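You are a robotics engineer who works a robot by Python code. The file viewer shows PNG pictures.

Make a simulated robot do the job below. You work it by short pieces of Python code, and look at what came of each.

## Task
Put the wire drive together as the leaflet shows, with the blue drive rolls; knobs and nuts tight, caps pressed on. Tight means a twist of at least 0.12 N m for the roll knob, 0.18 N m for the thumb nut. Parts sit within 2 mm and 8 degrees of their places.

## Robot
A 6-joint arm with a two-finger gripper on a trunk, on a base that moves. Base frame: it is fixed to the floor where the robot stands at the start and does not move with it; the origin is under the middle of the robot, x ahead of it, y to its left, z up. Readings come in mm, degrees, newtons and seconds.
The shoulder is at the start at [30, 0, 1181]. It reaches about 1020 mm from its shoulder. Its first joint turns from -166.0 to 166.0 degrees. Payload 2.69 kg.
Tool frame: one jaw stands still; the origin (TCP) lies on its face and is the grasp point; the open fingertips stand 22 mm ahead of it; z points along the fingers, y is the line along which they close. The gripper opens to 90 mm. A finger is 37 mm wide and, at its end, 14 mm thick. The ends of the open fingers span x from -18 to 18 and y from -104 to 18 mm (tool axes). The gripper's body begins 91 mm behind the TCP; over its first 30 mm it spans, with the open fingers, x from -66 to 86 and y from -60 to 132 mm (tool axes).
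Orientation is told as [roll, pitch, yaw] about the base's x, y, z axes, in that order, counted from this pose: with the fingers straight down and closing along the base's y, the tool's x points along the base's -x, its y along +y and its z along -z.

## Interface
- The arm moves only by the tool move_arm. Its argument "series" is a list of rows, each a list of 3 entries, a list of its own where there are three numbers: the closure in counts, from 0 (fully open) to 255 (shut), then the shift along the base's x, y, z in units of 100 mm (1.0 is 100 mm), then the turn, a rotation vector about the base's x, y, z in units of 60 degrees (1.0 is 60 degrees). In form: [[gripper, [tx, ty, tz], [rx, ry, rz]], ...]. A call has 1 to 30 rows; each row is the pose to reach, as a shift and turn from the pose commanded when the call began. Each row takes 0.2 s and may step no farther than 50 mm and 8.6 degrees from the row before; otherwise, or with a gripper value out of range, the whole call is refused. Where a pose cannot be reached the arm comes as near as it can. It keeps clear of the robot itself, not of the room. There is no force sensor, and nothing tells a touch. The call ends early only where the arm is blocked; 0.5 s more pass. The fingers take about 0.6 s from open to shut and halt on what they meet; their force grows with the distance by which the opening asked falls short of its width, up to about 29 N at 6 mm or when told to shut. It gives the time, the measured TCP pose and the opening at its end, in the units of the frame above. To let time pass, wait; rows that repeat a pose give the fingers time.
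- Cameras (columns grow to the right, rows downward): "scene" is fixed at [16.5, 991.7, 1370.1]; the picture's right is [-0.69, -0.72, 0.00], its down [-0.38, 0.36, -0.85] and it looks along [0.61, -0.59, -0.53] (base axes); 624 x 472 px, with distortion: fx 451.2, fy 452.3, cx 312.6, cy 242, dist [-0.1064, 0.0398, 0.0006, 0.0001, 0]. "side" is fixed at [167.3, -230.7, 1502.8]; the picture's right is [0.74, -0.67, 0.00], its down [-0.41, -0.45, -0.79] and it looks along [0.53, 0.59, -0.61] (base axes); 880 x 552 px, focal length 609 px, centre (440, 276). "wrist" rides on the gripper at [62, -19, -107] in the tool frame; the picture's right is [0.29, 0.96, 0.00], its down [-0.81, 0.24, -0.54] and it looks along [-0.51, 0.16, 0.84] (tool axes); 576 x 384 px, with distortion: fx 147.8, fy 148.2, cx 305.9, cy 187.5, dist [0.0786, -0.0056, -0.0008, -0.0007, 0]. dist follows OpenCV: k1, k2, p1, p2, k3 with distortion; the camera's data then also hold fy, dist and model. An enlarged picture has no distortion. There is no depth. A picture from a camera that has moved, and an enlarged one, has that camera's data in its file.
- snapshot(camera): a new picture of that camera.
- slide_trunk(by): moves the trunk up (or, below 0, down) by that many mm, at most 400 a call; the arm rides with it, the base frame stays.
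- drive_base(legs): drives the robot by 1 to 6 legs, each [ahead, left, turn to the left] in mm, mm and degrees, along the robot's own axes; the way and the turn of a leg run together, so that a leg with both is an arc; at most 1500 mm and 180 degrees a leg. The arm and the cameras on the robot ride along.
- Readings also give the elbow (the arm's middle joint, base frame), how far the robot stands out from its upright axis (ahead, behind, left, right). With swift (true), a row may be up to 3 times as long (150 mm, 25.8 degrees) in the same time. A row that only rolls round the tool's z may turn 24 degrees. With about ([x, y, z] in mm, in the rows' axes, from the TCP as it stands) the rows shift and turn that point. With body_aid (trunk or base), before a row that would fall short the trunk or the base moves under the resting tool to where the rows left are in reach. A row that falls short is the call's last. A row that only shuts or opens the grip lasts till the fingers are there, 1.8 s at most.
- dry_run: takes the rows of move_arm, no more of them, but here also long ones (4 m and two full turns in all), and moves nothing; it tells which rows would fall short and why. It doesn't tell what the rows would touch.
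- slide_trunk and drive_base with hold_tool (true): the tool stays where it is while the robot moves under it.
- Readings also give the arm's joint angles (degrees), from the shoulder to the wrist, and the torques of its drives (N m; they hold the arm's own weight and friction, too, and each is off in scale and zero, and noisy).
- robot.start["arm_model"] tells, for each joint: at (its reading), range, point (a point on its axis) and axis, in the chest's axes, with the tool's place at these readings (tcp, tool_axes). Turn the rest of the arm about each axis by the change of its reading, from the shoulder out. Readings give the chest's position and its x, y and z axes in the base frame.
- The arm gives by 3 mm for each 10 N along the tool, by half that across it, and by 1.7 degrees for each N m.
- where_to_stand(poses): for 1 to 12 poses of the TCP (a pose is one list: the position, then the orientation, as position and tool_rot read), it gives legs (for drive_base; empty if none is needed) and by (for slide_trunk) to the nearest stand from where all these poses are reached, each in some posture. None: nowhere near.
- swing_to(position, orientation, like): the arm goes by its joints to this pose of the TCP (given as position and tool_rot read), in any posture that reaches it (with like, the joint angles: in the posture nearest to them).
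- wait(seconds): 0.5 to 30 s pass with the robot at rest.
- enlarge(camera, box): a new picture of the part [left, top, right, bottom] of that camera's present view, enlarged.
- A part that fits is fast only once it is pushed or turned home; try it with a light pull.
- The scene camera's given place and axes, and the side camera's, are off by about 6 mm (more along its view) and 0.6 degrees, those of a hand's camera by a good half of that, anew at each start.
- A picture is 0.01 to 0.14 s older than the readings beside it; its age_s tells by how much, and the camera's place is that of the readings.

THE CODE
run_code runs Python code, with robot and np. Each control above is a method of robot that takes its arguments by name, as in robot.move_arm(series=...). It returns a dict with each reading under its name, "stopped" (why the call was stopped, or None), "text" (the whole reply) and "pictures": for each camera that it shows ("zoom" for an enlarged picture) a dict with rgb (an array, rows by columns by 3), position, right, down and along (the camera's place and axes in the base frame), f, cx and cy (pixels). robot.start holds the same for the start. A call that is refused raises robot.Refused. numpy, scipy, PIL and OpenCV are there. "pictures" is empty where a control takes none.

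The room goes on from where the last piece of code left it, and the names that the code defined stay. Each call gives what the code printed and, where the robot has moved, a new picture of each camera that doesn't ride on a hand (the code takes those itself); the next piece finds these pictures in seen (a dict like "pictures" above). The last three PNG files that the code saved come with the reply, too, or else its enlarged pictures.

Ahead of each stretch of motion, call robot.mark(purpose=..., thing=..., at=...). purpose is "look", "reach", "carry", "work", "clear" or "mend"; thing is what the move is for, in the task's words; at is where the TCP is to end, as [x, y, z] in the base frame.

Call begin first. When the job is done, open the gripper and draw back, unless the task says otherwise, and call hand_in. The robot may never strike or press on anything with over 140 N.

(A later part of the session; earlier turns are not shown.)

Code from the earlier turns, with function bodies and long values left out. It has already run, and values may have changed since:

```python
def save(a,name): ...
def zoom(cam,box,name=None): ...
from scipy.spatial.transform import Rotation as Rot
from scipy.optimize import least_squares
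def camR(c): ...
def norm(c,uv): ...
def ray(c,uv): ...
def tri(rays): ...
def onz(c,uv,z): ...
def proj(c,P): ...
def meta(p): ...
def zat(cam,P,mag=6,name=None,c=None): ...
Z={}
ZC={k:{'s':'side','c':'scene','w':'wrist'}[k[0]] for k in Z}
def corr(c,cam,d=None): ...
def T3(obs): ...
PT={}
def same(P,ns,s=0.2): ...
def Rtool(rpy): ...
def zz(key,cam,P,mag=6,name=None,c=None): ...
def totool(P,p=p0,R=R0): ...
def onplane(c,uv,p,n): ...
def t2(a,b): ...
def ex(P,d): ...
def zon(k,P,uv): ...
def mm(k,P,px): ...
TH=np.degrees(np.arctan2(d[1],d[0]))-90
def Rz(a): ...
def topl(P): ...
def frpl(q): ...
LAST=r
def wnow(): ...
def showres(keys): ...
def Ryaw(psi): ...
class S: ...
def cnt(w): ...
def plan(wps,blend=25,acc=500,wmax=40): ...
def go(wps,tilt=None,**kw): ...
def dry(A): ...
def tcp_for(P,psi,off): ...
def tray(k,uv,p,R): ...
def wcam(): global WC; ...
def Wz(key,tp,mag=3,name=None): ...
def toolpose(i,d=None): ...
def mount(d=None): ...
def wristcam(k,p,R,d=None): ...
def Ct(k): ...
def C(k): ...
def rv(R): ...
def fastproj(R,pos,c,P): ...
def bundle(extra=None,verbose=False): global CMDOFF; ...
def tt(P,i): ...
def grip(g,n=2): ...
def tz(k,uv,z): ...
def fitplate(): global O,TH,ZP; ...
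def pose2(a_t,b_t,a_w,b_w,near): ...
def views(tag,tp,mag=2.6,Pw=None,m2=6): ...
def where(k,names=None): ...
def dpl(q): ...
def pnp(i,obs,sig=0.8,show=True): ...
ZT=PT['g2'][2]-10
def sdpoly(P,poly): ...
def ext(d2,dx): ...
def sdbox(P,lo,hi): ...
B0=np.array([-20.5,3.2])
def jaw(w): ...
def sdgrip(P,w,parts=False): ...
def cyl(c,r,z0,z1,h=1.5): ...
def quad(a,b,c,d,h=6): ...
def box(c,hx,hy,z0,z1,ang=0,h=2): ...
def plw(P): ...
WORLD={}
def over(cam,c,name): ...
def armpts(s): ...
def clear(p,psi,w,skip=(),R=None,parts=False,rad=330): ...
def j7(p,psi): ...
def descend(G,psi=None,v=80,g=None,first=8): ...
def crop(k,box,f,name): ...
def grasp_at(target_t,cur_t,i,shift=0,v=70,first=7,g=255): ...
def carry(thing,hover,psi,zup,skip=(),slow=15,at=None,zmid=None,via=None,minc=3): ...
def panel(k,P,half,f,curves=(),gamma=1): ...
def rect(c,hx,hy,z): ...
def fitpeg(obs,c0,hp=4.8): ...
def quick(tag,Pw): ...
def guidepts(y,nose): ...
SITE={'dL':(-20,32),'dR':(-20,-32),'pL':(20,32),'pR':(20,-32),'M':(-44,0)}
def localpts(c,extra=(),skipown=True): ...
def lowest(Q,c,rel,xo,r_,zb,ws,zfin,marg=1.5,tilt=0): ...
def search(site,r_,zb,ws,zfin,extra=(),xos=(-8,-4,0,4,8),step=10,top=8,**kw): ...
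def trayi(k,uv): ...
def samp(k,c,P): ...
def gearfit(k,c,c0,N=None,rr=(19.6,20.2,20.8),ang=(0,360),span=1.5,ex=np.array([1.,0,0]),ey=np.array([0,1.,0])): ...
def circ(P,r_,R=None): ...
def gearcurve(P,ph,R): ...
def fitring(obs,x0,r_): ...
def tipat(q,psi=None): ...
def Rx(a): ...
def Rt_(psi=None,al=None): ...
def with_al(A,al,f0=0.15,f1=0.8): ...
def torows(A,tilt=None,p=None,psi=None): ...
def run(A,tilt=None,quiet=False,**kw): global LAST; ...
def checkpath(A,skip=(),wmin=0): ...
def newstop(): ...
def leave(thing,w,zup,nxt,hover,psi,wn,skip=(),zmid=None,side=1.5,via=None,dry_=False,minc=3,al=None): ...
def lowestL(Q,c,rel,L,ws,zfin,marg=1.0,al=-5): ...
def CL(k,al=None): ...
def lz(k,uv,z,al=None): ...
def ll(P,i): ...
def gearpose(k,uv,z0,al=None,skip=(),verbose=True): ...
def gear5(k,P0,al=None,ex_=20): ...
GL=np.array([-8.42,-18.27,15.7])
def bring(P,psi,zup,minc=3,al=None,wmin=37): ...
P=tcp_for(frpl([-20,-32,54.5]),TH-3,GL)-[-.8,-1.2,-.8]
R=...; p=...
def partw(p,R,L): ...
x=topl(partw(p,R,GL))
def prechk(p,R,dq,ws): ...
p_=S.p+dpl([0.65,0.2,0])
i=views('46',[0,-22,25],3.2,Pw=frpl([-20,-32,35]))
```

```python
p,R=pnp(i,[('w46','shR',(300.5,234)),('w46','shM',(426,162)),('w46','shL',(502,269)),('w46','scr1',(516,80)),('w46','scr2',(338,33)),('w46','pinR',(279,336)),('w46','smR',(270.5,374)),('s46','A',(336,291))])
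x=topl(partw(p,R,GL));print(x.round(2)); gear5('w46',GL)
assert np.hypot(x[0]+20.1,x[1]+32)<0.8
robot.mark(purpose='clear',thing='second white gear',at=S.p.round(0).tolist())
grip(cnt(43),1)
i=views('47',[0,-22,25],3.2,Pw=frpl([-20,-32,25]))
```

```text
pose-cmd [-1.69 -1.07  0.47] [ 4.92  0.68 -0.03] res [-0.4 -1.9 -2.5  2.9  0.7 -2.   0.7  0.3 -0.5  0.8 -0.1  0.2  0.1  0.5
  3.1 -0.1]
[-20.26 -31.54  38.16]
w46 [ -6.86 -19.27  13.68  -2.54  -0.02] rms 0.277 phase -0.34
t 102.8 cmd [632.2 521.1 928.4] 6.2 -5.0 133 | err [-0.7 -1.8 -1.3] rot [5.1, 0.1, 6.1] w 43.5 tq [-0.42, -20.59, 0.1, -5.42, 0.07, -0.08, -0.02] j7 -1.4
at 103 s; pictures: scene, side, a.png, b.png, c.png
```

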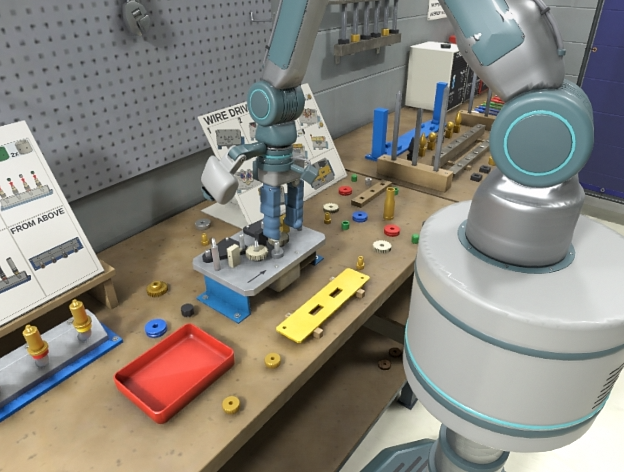

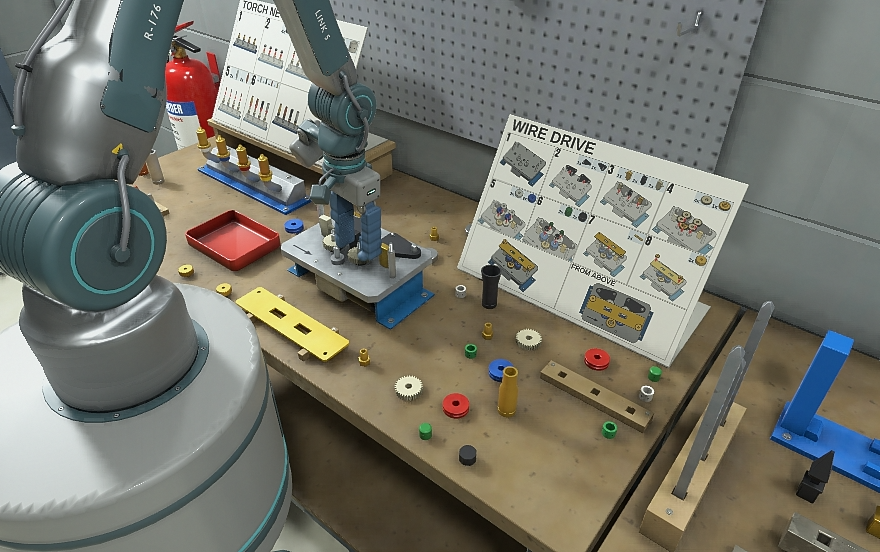

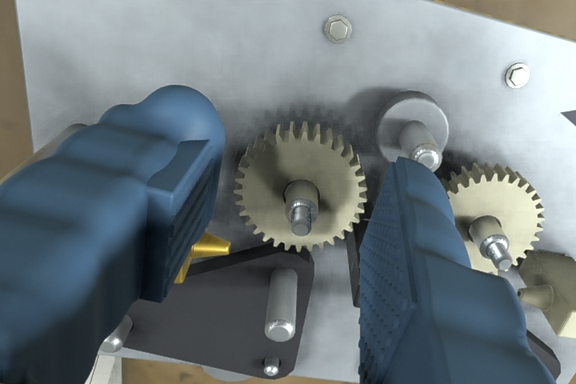

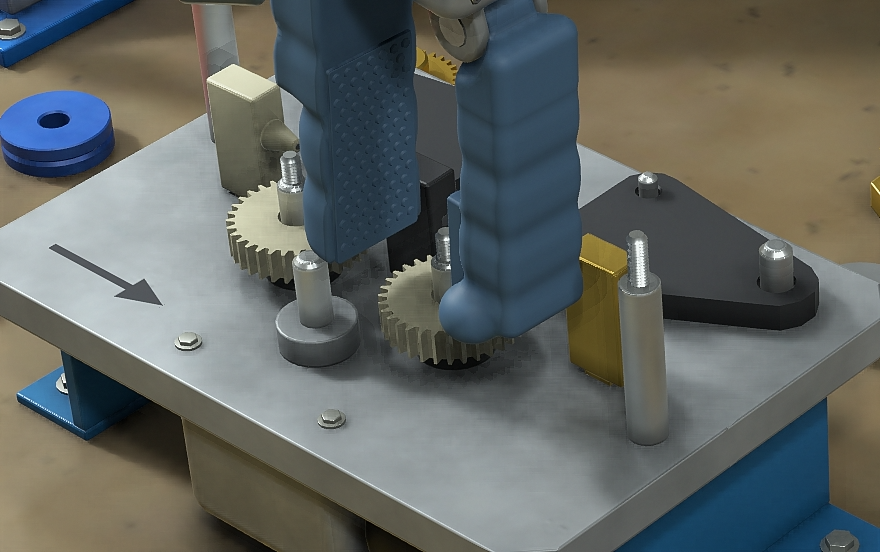

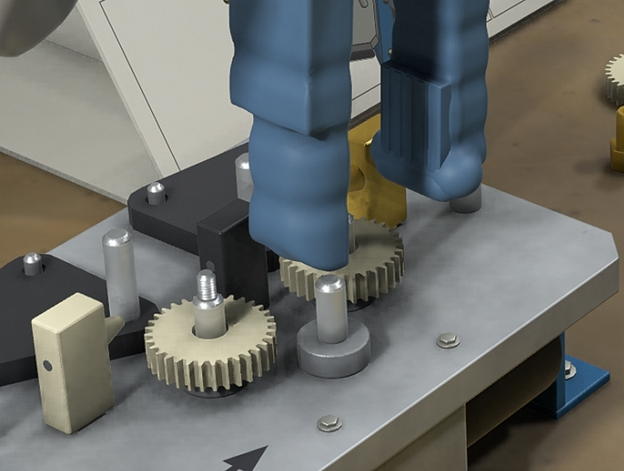

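```python
WORLD['on_dR']=plw(cyl(SITE['dR'],20.5,8.7,18.7))
EX,EY=dpl([1,0,0]),dpl([0,1,0])
p,R=pnp(i,[('w47','shR',(302,229.5)),('w47','shM',(428,158)),('w47','shL',(504,265)),('w47','scr1',(517.5,75.5)),('w47','scr2',(339.5,29)),('w47','pinR',(280.5,331.5)),('w47','smR',(272,370))])
for k,s_,an in [('w47','dR',(0,360)),('c47','dL',(0,360)),('w47','dL',(120,230)),('w40','dL',(120,360)),('s47','dL',(100,220))]:
    g=gearfit(k,C(k),frpl([*SITE[s_],18.7]),32,ang=an,ex=EX,ey=EY,span=1 if an[1]-an[0]>200 else 0);print(k,s_,topl(g[0]).round(1),round(g[1]%11.25,2),round(g[2],1))
for al in (-5,-8,-9): print(al,(Rx(al)@np.r_[0,jaw(20.5)(B0)]).round(1),(Rx(al)@[0,0,22]).round(1),(Rx(al)@[0,11,22]).round(1))
print([(psi,)+tuple(x[0] for x in clear(tcp_for(PT['brass'],psi,[0,-10,14.7]),psi,30,['brass'],R=Rt_(psi,-8.5))) for psi in range(-130,100,10)])
print([(rel,xo)+(clear(tcp_for(frpl([-44,0,26.7]),TH+rel,[xo,-8.6,14.7]),0,26,['on_dL','on_dR'],R=Rt_(TH+rel,-8.5))[0][0],) for rel in (-100,-90,-80,-20,-10,0,10,20) for xo in (0,-5)])
```

```text
pose-cmd [-1.05 -1.43  0.3 ] [ 5.06  0.63 -0.04] res [ 0.1 -1.6 -2.4  2.4  0.8 -2.3  1.1  0.1 -0.3 -0.   0.1  0.8 -0.1  0.6]
w47 dR [-19.7 -32.5  18.7] 7.45 19.5
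c47 dL [-19.3  32.1  18.7] 0.77 21.1
w47 dL [-20.   32.   18.7] 0.48 23.8
w40 dL [-19.3  30.7  18.7] 1.0 20.3
s47 dL [-20.   32.   18.7] 11.04 32.1
-5 [  0.  -30.7   8.5] [ 0.   1.9 21.9] [ 0.  12.9 21. ]
-8 [  0.  -30.2  10.1] [ 0.   3.1 21.8] [ 0.  14.  20.3]
-9 [  0.  -30.   10.6] [ 0.   3.4 21.7] [ 0.  14.3 20. ]
[(-130, 28.2, -6.4), (-120, 54.5, -2.9), (-110, 47.8, 0.1), (-100, 47.5, 4.1), (-90, 46.1, 17.3), (-80, 25.3, 26.4), (-70, 15.6, 29.2), (-60, 10.3, 28.1), (-50, 12.2, 9.8), (-40, 12.3, -6.9), (-30, 10.4, -19.0), (-20, 15.0, -30.2), (-10, 23.2, -32.2), (0, 41.3, -28.2), (10, 40.4, -18.2), (20, 34.8, -6.9), (30, 31.9, 2.9), (40, 30.9, 18.1), (50, 31.5, 23.1), (60, 99, 22.1), (70, 99, 34.6), (80, 99, 35.3), (90, 99, 35.2)]
[(-100, 0, 4.0), (-100, -5, 5.2), (-90, 0, 5.1), (-90, -5, 3.5), (-80, 0, 4.0), (-80, -5, -0.6), (-20, 0, 5.0), (-20, -5, 5.0), (-10, 0, 1.8), (-10, -5, 3.9), (0, 0, -2.3), (0, -5, 2.3), (10, 0, -4.7), (10, -5, -1.2), (20, 0, -7.8), (20, -5, -4.9)]
at 103 s; pictures: none, as the robot has not moved
```

```python
Hg=tcp_for(PT['brass']+[0,0,8],-78,[0,-11,22])-[-1,-1,-1]
leave('second white gear',None,990,'brass gear',Hg,-78,30,[],zmid=985,side=0,minc=0.5,al=-8.5)
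i=views('48',[0,-10,35],3.2)
```

```text
path 18 rows [(0.8, 'gM', 0, [632.0, 521.0, 933.0, 6.0]), (39.7, 'tleaf', 3, [785.0, 726.0, 849.0, -78.0])]
t 106.8 cmd [784.8 726.2 849.1] -78.0 -8.5 170 | err [-0.3 -2.7 -0.6] rot [8.5, 0.1, -78.2] w 30.4 tq [-0.24, -30.77, 0.11, -8.34, -0.14, -0.3, 0.01] j7 117.4
at 107 s; pictures: scene, side, a.png, b.png, c.png
```

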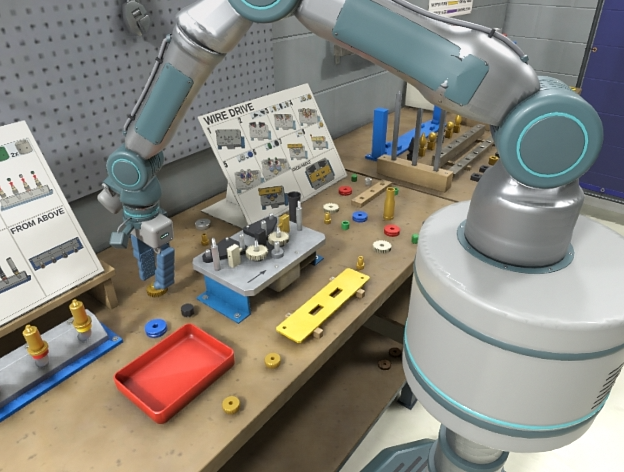

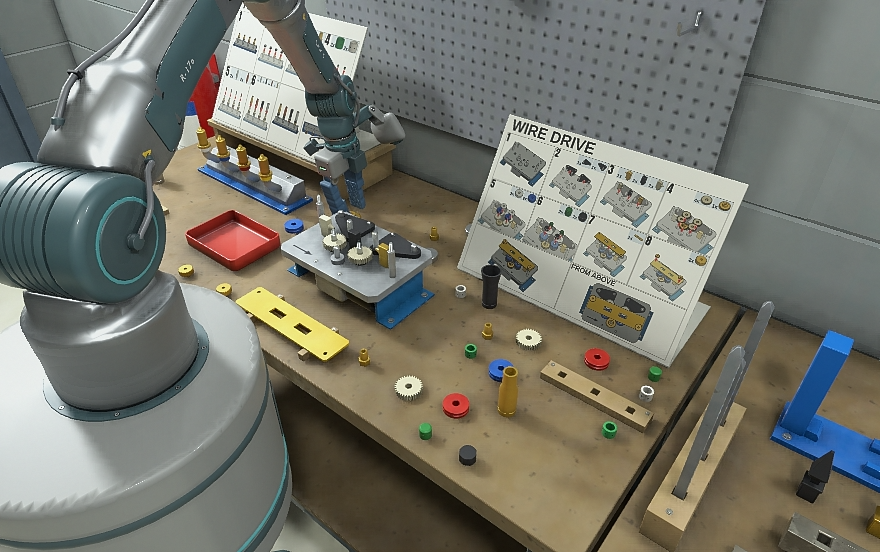

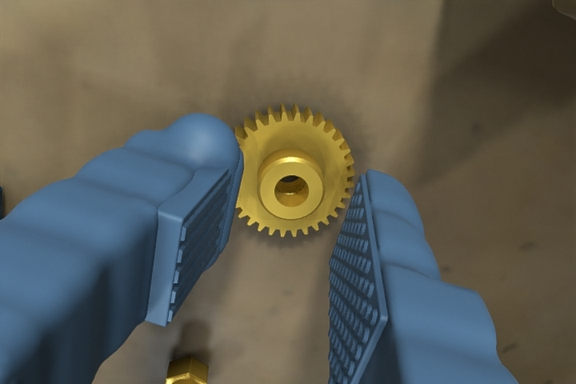

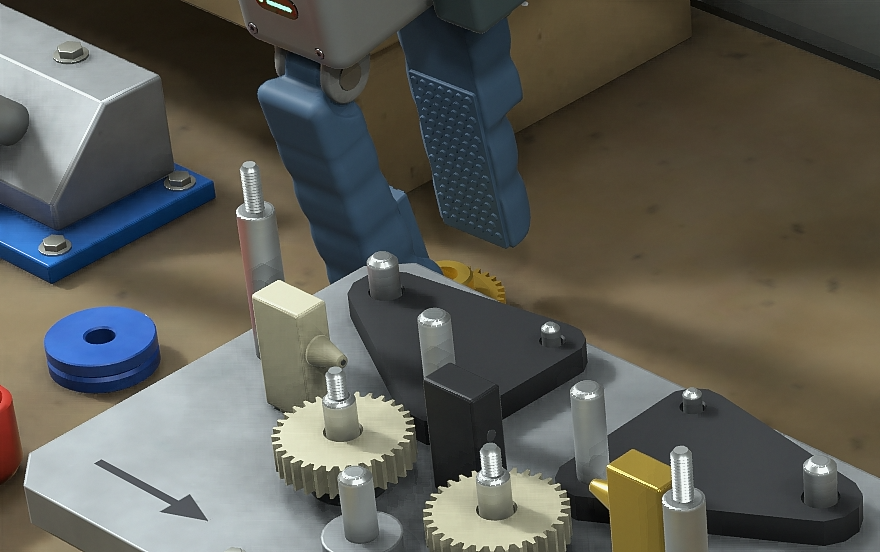

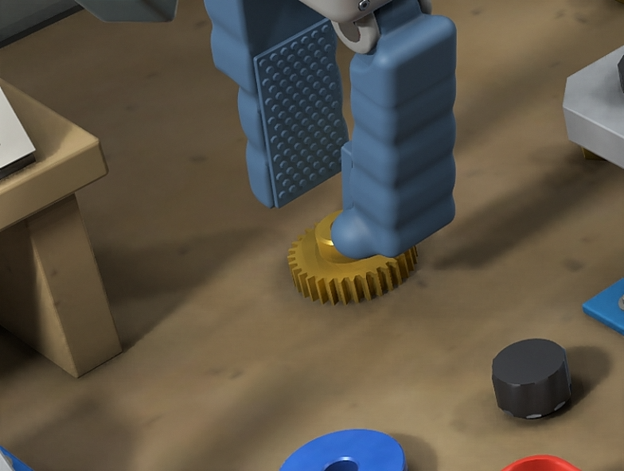

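```python
p,R=pnp(i,[('w48','brass',(291,190)),('s48','B',(505,247)),('s48','C',(409,71)),('s48','D',(473,96)),('s48','A',(444,220)),('c48','A',(277,207)),('c48','C',(258,58))])
q=ll(PT['brass'],i);print(q,lz('w48',(291,190),q[2]))
g=gearfit('w48',CL('w48'),lz('w48',(291,190),q[2])+[0,0,8.1],32);print(g)
print('hub r',[np.linalg.norm(lz('w48',uv,q[2])-lz('w48',(291,190),q[2])).round(1) for uv in [(259,190),(323,190),(291,220)]])
cur=lz('w48',(291,190),q[2])
G=S.p+Ryaw(S.psi)@(cur-[0.5,-10.3,14.2]);G2=G+Ryaw(S.psi)@[0,-1.2,0]
run(np.vstack([descend(G,v=50,first=6),np.r_[G2,S.psi,cnt(24)],np.r_[G2,S.psi,cnt(18)],np.r_[G2,S.psi,255]]))
i=views('49',[0,-10,18],4)
```

```text
pose-cmd [-0.27 -1.52  0.01] [ 1.93 -8.3  -0.15] res [ 3.2  3.4  1.7 -0.2  1.3 -0.7 -0.5 -1.3  1.   1.1  0.7 -0.2 -1.   0.2]
[  0.53834064 -11.61582249  31.00333003] [  1.43130312 -12.84608593  31.00333003]
(array([  1.63170977, -12.88088054,  39.10333003]), np.float64(3.692365812083438), np.float64(11.713494324697988))
hub r [np.float64(9.7), np.float64(9.9), np.float64(10.4)]
t 109.0 cmd [780.9 726.3 832.3] -78.0 -8.5 255 | err [-1.  -1.1  0.9] rot [8.7, -0.3, -78.1] w 18.2 tq [-0.57, -28.52, 0.2, -7.28, 0.02, 0.06, -0.05] j7 119.2
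at 109 s; pictures: scene, side, a.png, b.png, c.png
```

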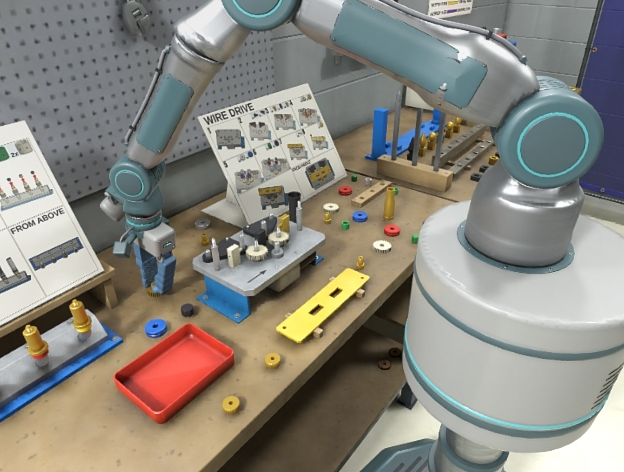

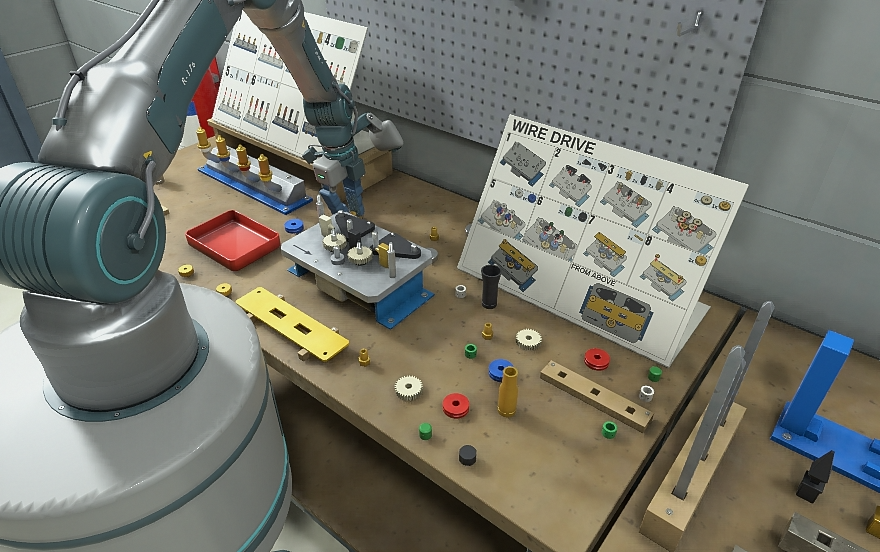

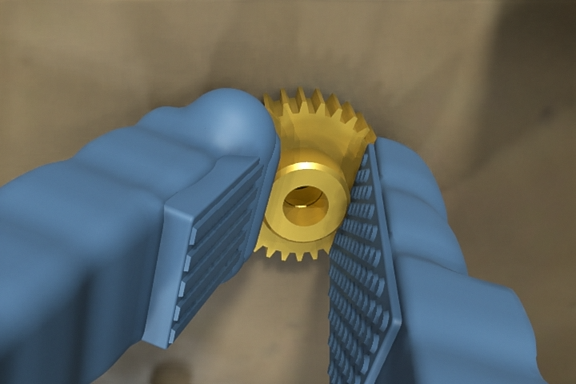

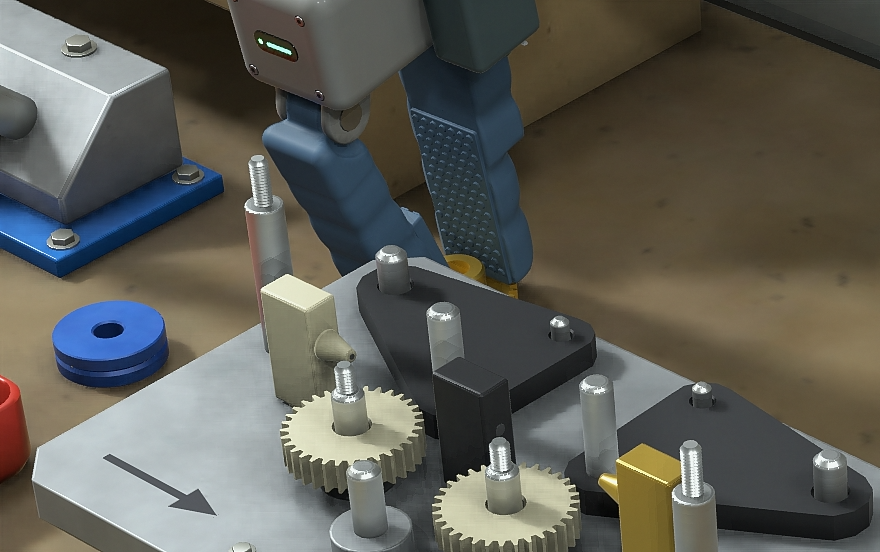

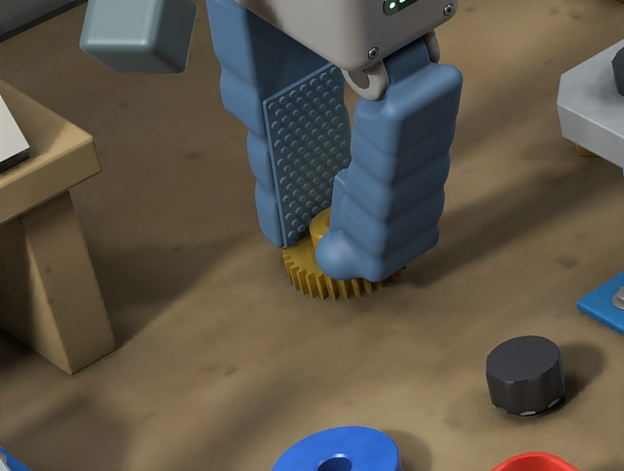

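```python
p,R=pnp(i,[('s49','B',(509,285)),('s49','C',(412,109)),('s49','D',(475,134)),('c49','A',(286,247)),('c49','C',(267,101))])
q=ll(PT['brass'],i);print(q); GB=lz('w49',(305,205),q[2]);print(GB)
g=gearfit('w49',CL('w49'),GB+[0,0,8.1],32,ang=(-35,35),span=0);print(g,gearfit('w49',CL('w49'),GB+[0,0,8.1],32,ang=(150,210),span=0))
WORLD.pop('brass')
P=tcp_for(frpl([-44,0,35+18]),TH-90,GB)-[-.8,-1.6,-.8]
robot.mark(purpose='carry',thing='brass gear',at=(P-[0,0,26]).round(0).tolist())
A=plan([(S.p+[0,0,10],S.psi,255,40,3),([S.p[0],S.p[1],1000],S.psi,255,200,40),([P[0],P[1],1000],TH-90,255,220,25),(P+[0,0,10],TH-90,255,120,5),(P,TH-90,255,40)])
assert checkpath(A,wmin=19)>3
run(A)
i=views('50',[0,-10,30],2.8,Pw=frpl([-44,0,35]))
```

```text
pose-cmd [-0.84 -1.57  0.58] [ 1.57 -8.49 -0.09] res [ 0.5 -1.1  0.2  0.4 -0.9 -0.3  1.2 -0.4 -0.5  0.7]
[-0.30150738 -7.3277765  14.75931677]
[-0.32426932 -8.15831512 14.75931677]
(array([-0.32426932, -8.15831512, 22.85931677]), np.float64(-2.6929936736484645), np.float64(10.99564628132131)) (array([-0.32426932, -8.15831512, 22.85931677]), np.float64(-2.486319294384783), np.float64(16.483916022479352))
path 15 rows [(12.1, 'pins', 0, [621.0, 533.0, 944.0, -81.0]), (29.4, 'tleaf', 3, [781.0, 726.0, 835.0, -78.0])]
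t 112.4 cmd [621.2 533.3 943.6] -80.8 -8.5 255 | err [ 0.1 -1.4  0.2] rot [8.6, 0.0, -80.8] w 0.0 tq [-0.47, -19.03, 0.09, -5.98, -0.08, -0.28, 0.02] j7 116.4
at 112 s; pictures: scene, side, a.png, b.png, c.png
```

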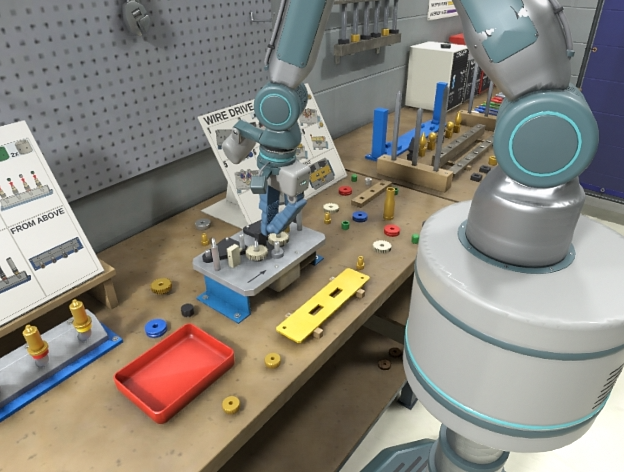

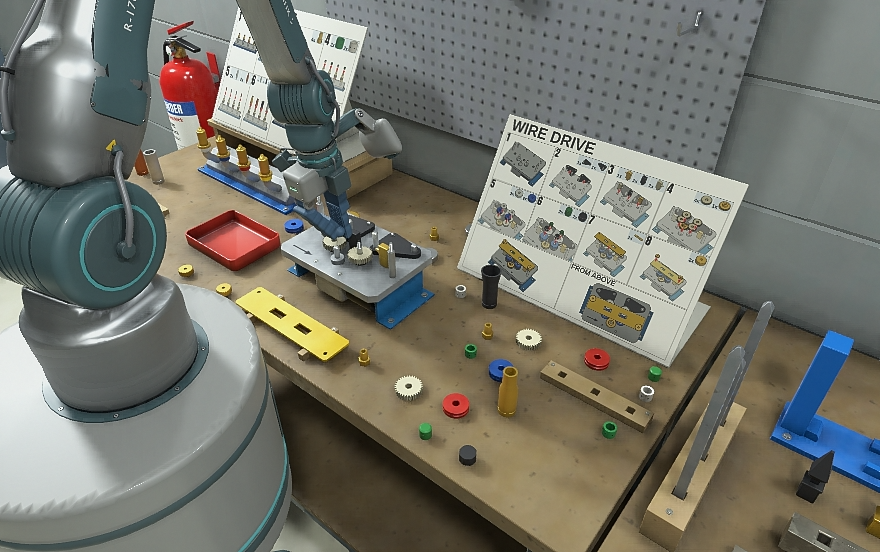

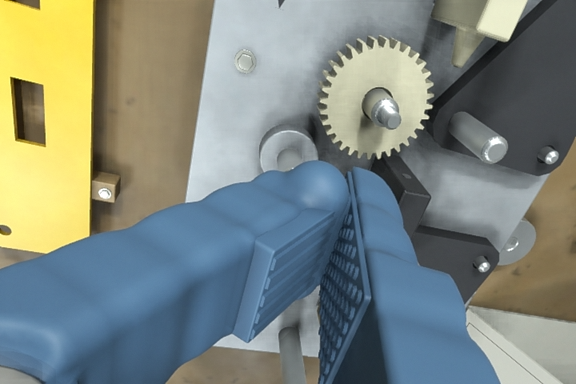

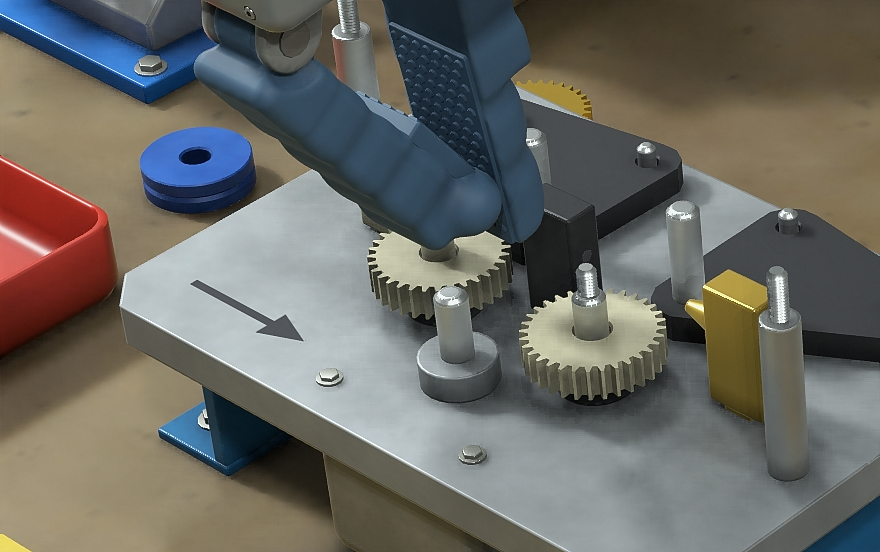

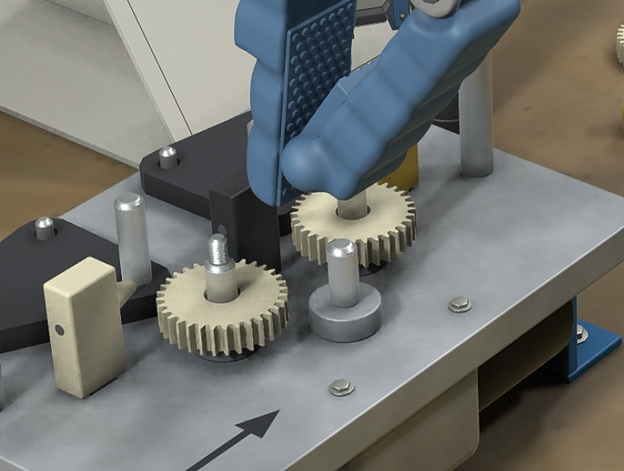

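```python
Z['c51']=zoom('scene',[110,247,214,326],'a.png');ZC['c51']='scene'
zz('s51','side',[775,712,815],6,'b.png')
```

```text
at 112 s; pictures: a.png, b.png
```

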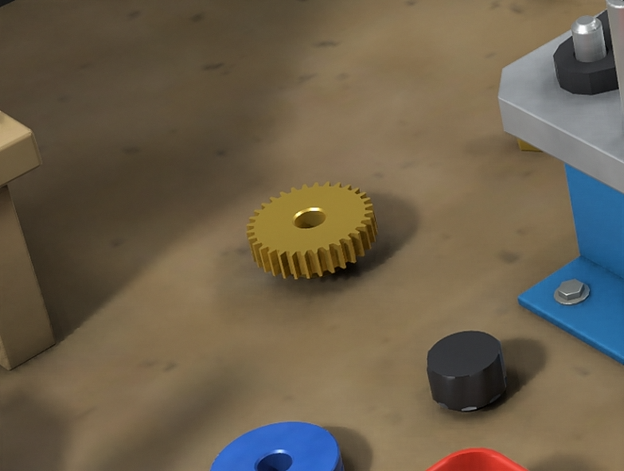

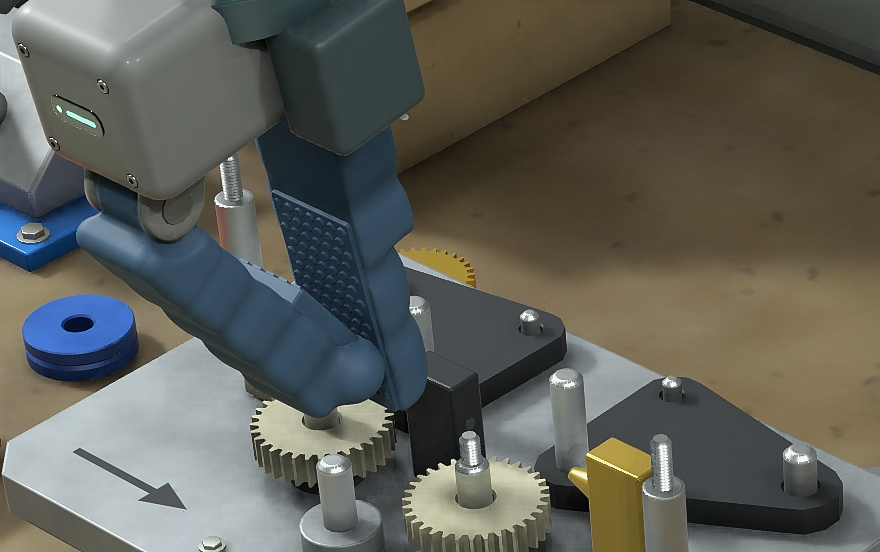

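```python
PT['brass']=onz(C('c51'),(309,218),818.2);print(PT['brass'])
WORLD['brass']=np.vstack([cyl(PT['brass'],21.3,ZT+8,ZT+18)])
print([(psi,)+tuple(x[0] for x in clear(tcp_for(PT['brass'],psi,[0,-21,5.2]),psi,52,['brass'],R=Rt_(psi,0))) for psi in range(-130,-40,10)])
PD=TH+60; PSA=PD-180
dz=np.array([np.cos(np.radians(PD)),np.sin(np.radians(PD)),0]);lat=Ryaw(PSA)[:,1]
def Rswing(b,roll=0): return Ryaw(PSA)@Rot.from_euler('y',b,degrees=True).as_matrix()@Rot.from_euler('z',roll,degrees=True).as_matrix()
print(Rswing(90).round(2),dz)
GC=np.array([0,-19.3,7.])
PO=frpl([-16,-104,0])
def poseR(R,z,gc=GC): return PO+[0,0,z]-R@gc
def clearR(p,R,w,skip=()):
    best=[(999,''),(999,'')]
    for n,P in WORLD.items():
        if n in skip: continue
        Q=(P-p)@R; m=np.linalg.norm(Q,axis=1)<330
        if not m.any(): continue
        d=sdgrip(Q[m],w,True); dw=np.linalg.norm(Q[m]-[0,0,-240],axis=1)-68
        for j,v in enumerate([d[:3].min(),min(d[3:].min(),dw.min())]):
            if v<best[j][0]: best[j]=(round(float(v),1),n)
    return best
seq=[(Rswing(b),65) for b in (0,30,60,90)]+[(Rswing(90,-r_),88) for r_ in (0,45,90,135,180)]+[(Rswing(90,-180),57)]+[(Rswing(90,-180)@Rot.from_euler('y',b,degrees=True).as_matrix(),57) for b in (30,60,90)]
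for R,z in seq: print(R[:,2].round(2),R[:,1].round(2),z,clearR(poseR(R,z,GC+[0,-2,0]),R,46))
```

```text
[764.31517463 716.33879096 818.2       ]
[(-130, 38.3, 9.8), (-120, 33.0, 3.6), (-110, 28.1, 6.4), (-100, 27.6, 6.5), (-90, 28.4, 3.7), (-80, 20.4, 14.3), (-70, 12.0, 17.4), (-60, 8.2, 4.7), (-50, 10.3, 0.7)]
[[ 0.    0.93  0.36]
 [ 0.   -0.36  0.93]
 [ 1.    0.   -0.  ]] [0.35527931 0.93476019 0.        ]
[ 0.  0. -1.] [ 0.93 -0.36  0.  ] 65 [(15.3, 'pins'), (90.5, 'pins')]
[ 0.18  0.47 -0.87] [ 0.93 -0.36  0.  ] 65 [(15.3, 'pins'), (89.3, 'pins')]
[ 0.31  0.81 -0.5 ] [ 0.93 -0.36  0.  ] 65 [(15.3, 'pins'), (62.3, 'bnoz')]
[ 0.36  0.93 -0.  ] [ 0.93 -0.36  0.  ] 65 [(15.3, 'pins'), (11.1, 'noz')]
[ 0.36  0.93 -0.  ] [ 0.93 -0.36  0.  ] 88 [(18.4, 'pins'), (27.7, 'bnoz')]
[ 0.36  0.93 -0.  ] [ 0.66 -0.25  0.71] 88 [(0.4, 'pins'), (44.9, 'noz')]
[ 0.36  0.93 -0.  ] [0. 0. 1.] 88 [(-10.3, 'pins'), (43.7, 'noz')]
[ 0.36  0.93 -0.  ] [-0.66  0.25  0.71] 88 [(0.4, 'pins'), (41.6, 'plate')]
[ 0.36  0.93 -0.  ] [-0.93  0.36  0.  ] 88 [(18.4, 'pins'), (26.1, 'trunk')]
[ 0.36  0.93 -0.  ] [-0.93  0.36  0.  ] 57 [(15.3, 'pins'), (26.1, 'trunk')]
[ 0.31  0.81 -0.5 ] [-0.93  0.36  0.  ] 57 [(15.3, 'pins'), (28.5, 'trunk')]
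[ 0.18  0.47 -0.87] [-0.93  0.36  0.  ] 57 [(15.3, 'pins'), (58.3, 'trunk')]
[-0.  0. -1.] [-0.93  0.36  0.  ] 57 [(15.3, 'pins'), (82.5, 'pins')]
at 112 s; pictures: none, as the robot has not moved
```

```python
S.R=None
def curR(): return Rt_() if S.R is None else S.R
def rowsR(seq):
    rows=[];R0_=curR();prev=np.zeros(3)
    for p,R,g in seq:
        r_=Rot.from_matrix(R@R0_.T).as_rotvec(); n=np.linalg.norm(r_)
        if n>1e-6:
            alt=r_*(1-2*np.pi/n)
            if np.linalg.norm(alt-prev)<np.linalg.norm(r_-prev): r_=alt
        prev=r_; rows.append([int(g),[float(x) for x in (p-S.p)/100],[float(x) for x in np.degrees(r_)/60]])
    return rows
Ry_=lambda b:Rot.from_euler('y',b,degrees=True).as_matrix()
seq=[(Rswing(b),65) for b in (0,30,60,90)]+[(Rswing(90,-r_),115) for r_ in (0,30,60,90,120,150,180)]+[(Rswing(90,-180),57)]+[(Rswing(90,-180)@Ry_(b),57) for b in (30,60,90)]
r=robot.dry_run(series=rowsR([(poseR(R,z),R,120) for R,z in seq]));print(r['text'])
for R,z in seq[4:11]: print(clearR(poseR(R,z),R,38))
```

```text
would fall short: row 11, 12, 13, 14 (row 11: joint 6 at its end (1 is at the shoulder); short by 6.0 mm and 14.0 degrees; another posture of the arm reaches the last pose; with body_aid the robot looks for a place from which the rows are in reach)
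[(33.3, 'pins'), (51.8, 'bnoz')]
[(17.3, 'pins'), (63.1, 'noz')]
[(4.7, 'pins'), (69.8, 'noz')]
[(-0.7, 'pins'), (65.9, 'noz')]
[(4.7, 'pins'), (61.5, 'plate')]
[(17.3, 'pins'), (44.9, 'trunk')]
[(33.3, 'pins'), (28.0, 'trunk')]
at 112 s; pictures: scene, side
```

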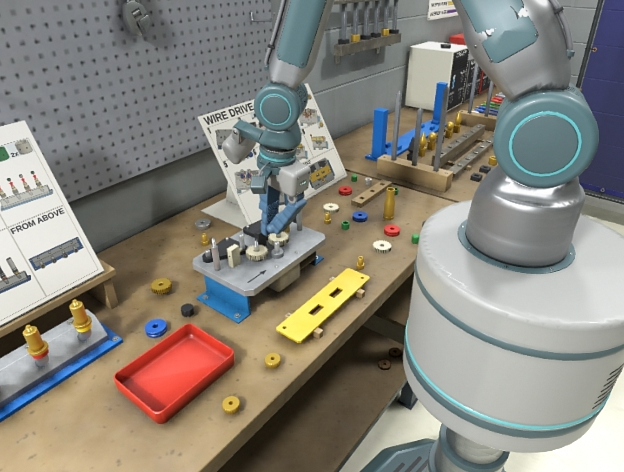

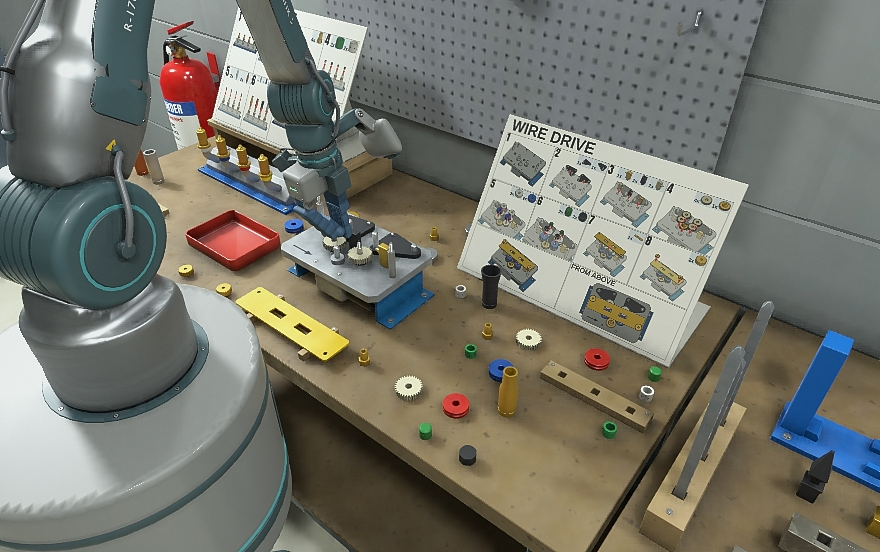

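```python
AM=robot.start['arm_model']
def fk(q,chest):
    R=np.eye(3);t=np.zeros(3);pts=[]
    for j in range(7):
        pts.append(R@np.array(AM['point'][j])+t+chest)
        a=np.array(AM['axis'][j]);
        if not a.any(): continue
        Rj=Rot.from_rotvec(a/np.linalg.norm(a)*np.radians(q[j]-AM['at'][j])).as_matrix();pj=np.array(AM['point'][j])
        t=t+R@(pj-Rj@pj);R=R@Rj
    return R@np.array(AM['tcp'])+t+chest,R@np.array(AM['tool_axes']).T,pts
CH=np.array([203.,369.5,1180.3])
def ik(p,R,q0,chest=CH):
    def f(x):
        q=np.insert(x,2,0);a,b,_=fk(q,chest);return np.r_[a-p,5*rv(b@R.T)]
    s=least_squares(f,np.delete(q0,2));return np.insert(s.x,2,0)
q=np.array(LAST['joint angles']);print(fk(q,CH)[0],LAST['position'])
for pd in (35,45,50,55,60,70,80,90):
    PSA=TH+pd-180;qq=q
    for b in (0,30,60,90): qq=ik(poseR(Rswing(b),65),Rswing(b),qq)
    q1=qq;q2=ik(poseR(Rswing(90,-180),57),Rswing(90,-180),qq-[0,0,0,0,0,0,180])
    print(pd,q1.round(0),q2.round(0),clearR(poseR(Rswing(90),65),Rswing(90),46),clearR(poseR(Rswing(90,-180),57),Rswing(90,-180),46))
```

```text
[619.57626656 534.50088996 945.43920126] [621.3, 531.9, 943.8]
35 [ 25.  67.   0. 134. 110.  97. -20.] [  22.   70.    0.  138.  112.  101. -206.] [(13.3, 'pins'), (10.2, 'noz')] [(9.0, 'gR'), (-11.0, 'trunk')]
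45 [ 26.  66.   0. 129.  99.  92. -14.] [  25.   68.    0.  133.  100.   94. -201.] [(13.3, 'pins'), (9.0, 'noz')] [(13.2, 'gR'), (-4.7, 'trunk')]
50 [ 26.  65.   0. 126.  94.  91. -11.] [  26.   67.    0.  130.   95.   91. -197.] [(13.3, 'pins'), (18.3, 'noz')] [(13.3, 'pins'), (1.5, 'trunk')]
55 [ 26.  65.   0. 122.  90.  90.  -8.] [  26.   67.    0.  127.   90.   90. -194.] [(13.3, 'pins'), (26.3, 'noz')] [(13.3, 'pins'), (12.1, 'trunk')]
60 [ 26.  65.   0. 119.  85.  90.  -4.] [  26.   66.    0.  124.   84.   89. -191.] [(13.3, 'pins'), (12.4, 'noz')] [(13.3, 'pins'), (24.4, 'noz')]
70 [ 24.  66.   0. 113.  76.  90.   2.] [  26.   66.    0.  118.   75.   89. -184.] [(13.3, 'pins'), (-3.8, 'noz')] [(13.3, 'pins'), (3.9, 'noz')]
80 [ 22.  67.   0. 106.  69.  93.   7.] [  24.   67.    0.  111.   67.   91. -178.] [(10.8, 'gR'), (-1.0, 'bnoz')] [(13.3, 'pins'), (-11.3, 'noz')]
90 [20. 68.  0. 99. 61. 96. 12.] [  22.   68.    0.  104.   59.   94. -173.] [(8.2, 'gR'), (-1.0, 'bnoz')] [(13.3, 'pins'), (-1.8, 'noz')]
at 112 s; pictures: none, as the robot has not moved
```

```python
for dzt in (-100,-150,-200,-240):
  for pd in (50,55,60):
    PSA=TH+pd-180;qq=q;ch=CH+[0,0,dzt]
    for b in (0,30,60,90): qq=ik(poseR(Rswing(b),65),Rswing(b),qq,ch)
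    q1=qq;q2=ik(poseR(Rswing(90,-180),57),Rswing(90,-180),qq-[0,0,0,0,0,0,180],ch)
    print(dzt,pd,q1.round(0),q2.round(0))
```

```text
-100 50 [ 26.  49.   0. 134.  94.  90.  -3.] [  26.   51.    0.  139.   95.   91. -190.]
-100 55 [ 26.  50.   0. 130.  90.  90.   0.] [  26.   51.    0.  136.   90.   90. -186.]
-100 60 [ 26.  50.   0. 127.  85.  90.   3.] [  26.   51.    0.  133.   84.   90. -183.]
-150 50 [ 26.  41.   0. 136.  94.  90.   3.] [  26.   42.    0.  142.   95.   90. -184.]
-150 55 [ 26.  42.   0. 133.  90.  90.   6.] [  26.   42.    0.  139.   90.   90. -181.]
-150 60 [ 26.  42.   0. 129.  85.  91.   8.] [  26.   42.    0.  135.   84.   90. -178.]
-200 50 [ 26.  32.   0. 138.  94.  89.  10.] [  26.   32.    0.  144.   95.   90. -176.]
-200 55 [ 26.  34.   0. 134.  90.  90.  12.] [  26.   33.    0.  140.   90.   90. -173.]
-200 60 [ 26.  35.   0. 131.  85.  91.  15.] [  26.   34.    0.  137.   84.   91. -171.]
-240 50 [ 26.  26.   0. 138.  94.  89.  16.] [  26.   25.    0.  144.   95.   89. -169.]
-240 55 [ 26.  27.   0. 135.  90.  90.  18.] [  26.   26.    0.  141.   90.   90. -167.]
-240 60 [ 26.  29.   0. 131.  85.  92.  20.] [  26.   27.    0.  138.   85.   91. -165.]
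at 112 s; pictures: none, as the robot has not moved
```

```python
PD=TH+56;PSA=PD-180
for z in (130,150,170):
    print(z,[min(c[0] for c in clearR(poseR(Rswing(90,r_),z),Rswing(90,r_),38)) for r_ in range(0,181,15)])
seq=[(Rswing(b),65) for b in (0,30,60,90)]+[(Rswing(90,r_),165) for r_ in (0,30,60,90,120,150,180)]+[(Rswing(90,180),57)]
r=robot.dry_run(series=rowsR([(poseR(R,z),R,120) for R,z in seq]));print(r['text'])
print(clearR(poseR(Rswing(90),65),Rswing(90),46),clearR(poseR(Rswing(90,180),57),Rswing(90,180),46))
```

```text
130 [46.5, 39.1, 29.2, 24.2, 19.6, 14.0, 7.8, 19.2, 19.6, 17.8, 4.5, 3.7, 15.5]
150 [64.8, 53.2, 38.0, 36.0, 37.4, 30.3, 24.4, 24.4, 32.0, 18.7, 6.2, 4.4, 15.5]
170 [83.8, 70.2, 53.2, 45.0, 49.8, 33.2, 24.4, 25.5, 39.3, 17.5, 8.0, 5.4, 15.5]
would fall short: row 11 (row 11: joint 6 at its end (1 is at the shoulder); short by 2.0 mm and 3.0 degrees; another posture of the arm reaches the last pose; with body_aid the robot looks for a place from which the rows are in reach)
[(13.3, 'pins'), (22.4, 'noz')] [(13.3, 'pins'), (15.5, 'trunk')]
at 112 s; pictures: scene, side
```

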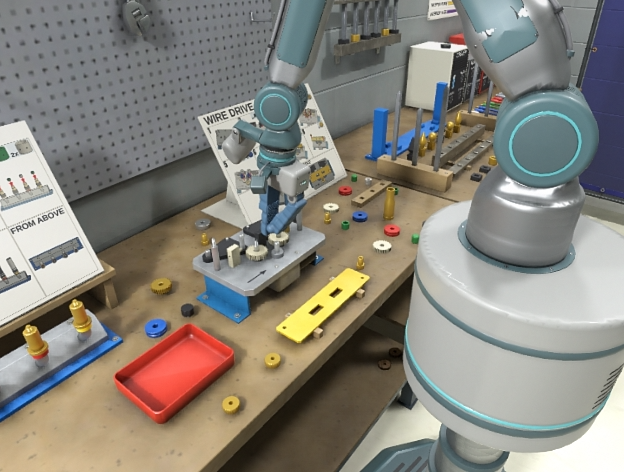

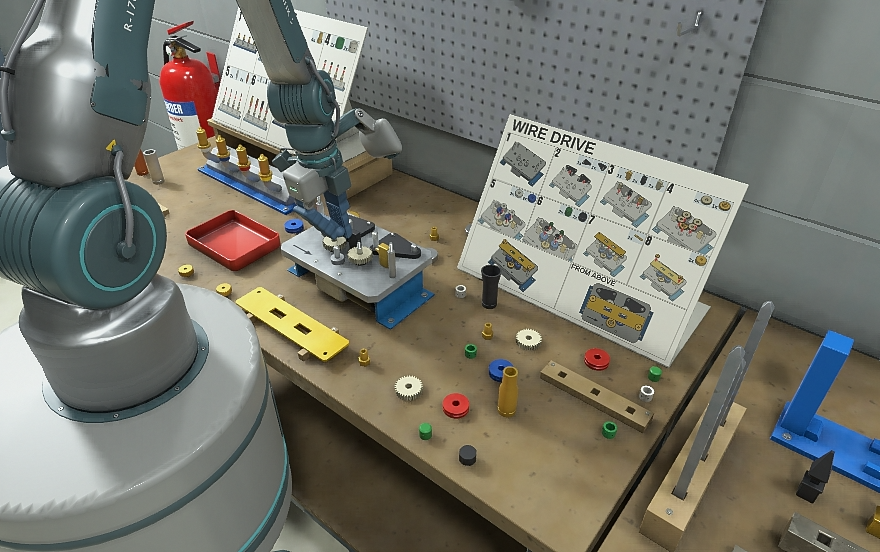

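```python
Hg=tcp_for(PT['brass']+[0,0,8],-76,[0,-23,22])-[-.5,-1.6,0]
A=with_al(plan([([S.p[0],S.p[1],990],S.psi,cnt(15),200,30),([Hg[0],Hg[1],985],-76,cnt(52),240,30),(Hg,-76,cnt(52),150)]),0,.2,.7)
assert checkpath(A)>3
robot.mark(purpose='mend',thing='brass gear',at=Hg.round(0).tolist())
run(A)
i=views('52',[0,-22,35],3.2)
```

```text
path 13 rows [(8.6, 'brass', 0, [787.0, 724.0, 848.0, -76.0]), (29.3, 'tleaf', 3, [787.0, 724.0, 848.0, -76.0])]
t 115.4 cmd [787.1 723.5 848.2] -76.0 0.0 108 | err [ 0.3 -1.4 -2.3] rot [0.2, -0.1, -76.1] w 52.1 tq [-0.53, -31.68, 0.02, -8.94, 0.01, -0.12, 0.01] j7 108.8
at 115 s; pictures: scene, side, a.png, b.png, c.png
```

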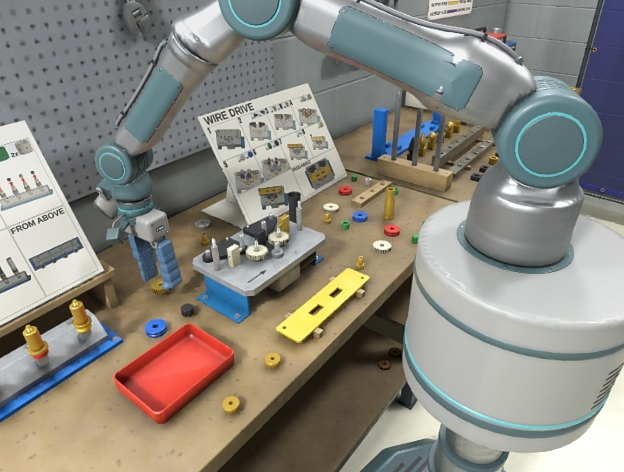

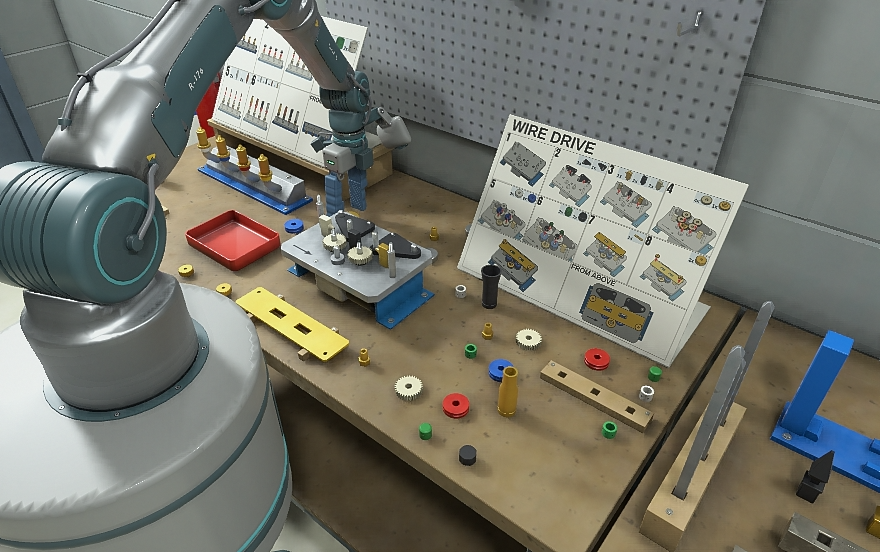

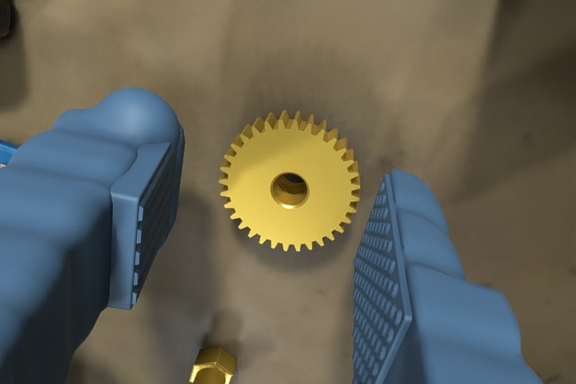

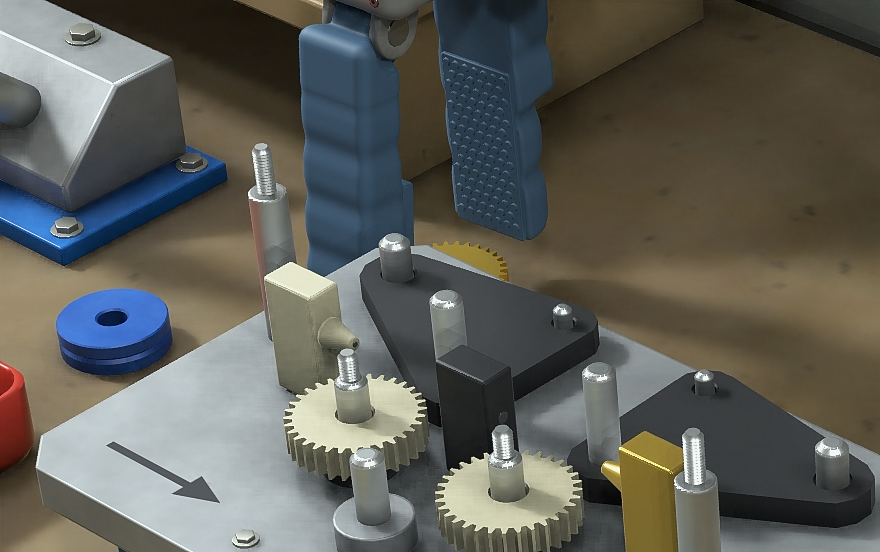

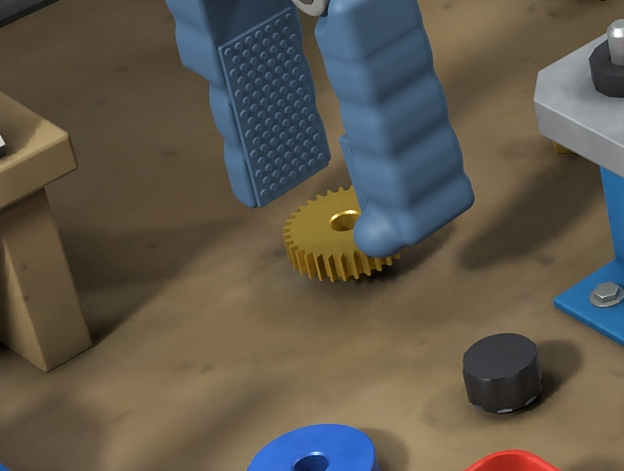

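```python
x5,ph=gear5('w52',lz('w52',(290,189),29))
p,R=pnp(i,[('w52','brass',(290,189)),('s52','B',(521,239)),('s52','C',(442,52)),('s52','D',(508,76)),('c52','A',(260,206)),('c52','B',(330,159)),('c52','C',(222,46))]);print(ll(PT['brass'],i))
cur=x5[:3]
G=S.p+Ryaw(S.psi)@(cur-[0,-21.8,4.6]);G2=G+Ryaw(S.psi)@[0,-1.9,0]
run(np.vstack([descend(G,v=50,first=6),np.r_[G2,S.psi,cnt(45)],np.r_[G2,S.psi,cnt(40)],np.r_[G2,S.psi,cnt(36)],np.r_[G2,S.psi,255]]))
i=views('53',[0,-20,10],4)
x5,ph=gear5('w53',[0,-19.4,5])
```

```text
w52 [-2.000e-02 -2.477e+01  2.678e+01 -9.000e-02 -2.900e-01] rms 0.087 phase 2.25
pose-cmd [-0.37 -1.47 -1.57] [ 0.05 -0.27 -0.08] res [ 4.7  0.6  3.   0.2  1.8 -0.3 -0.1 -1.4  0.6 -0.6 -1.7  3.5 -0.5  0.7]
[ -0.12275831 -23.29854333  28.32047816]
t 117.5 cmd [782.4 722.3 826. ] -76.0 0.0 255 | err [-0.7 -0.3 -0.7] rot [0.5, 0.1, -76.1] w 37.6 tq [-0.06, -29.99, 0.04, -8.23, 0.03, -0.04, -0.02] j7 108.9
w53 [ -0.39 -19.77   6.59   0.38   0.09] rms 0.111 phase 3.62
at 118 s; pictures: scene, side, a.png, b.png, c.png
```

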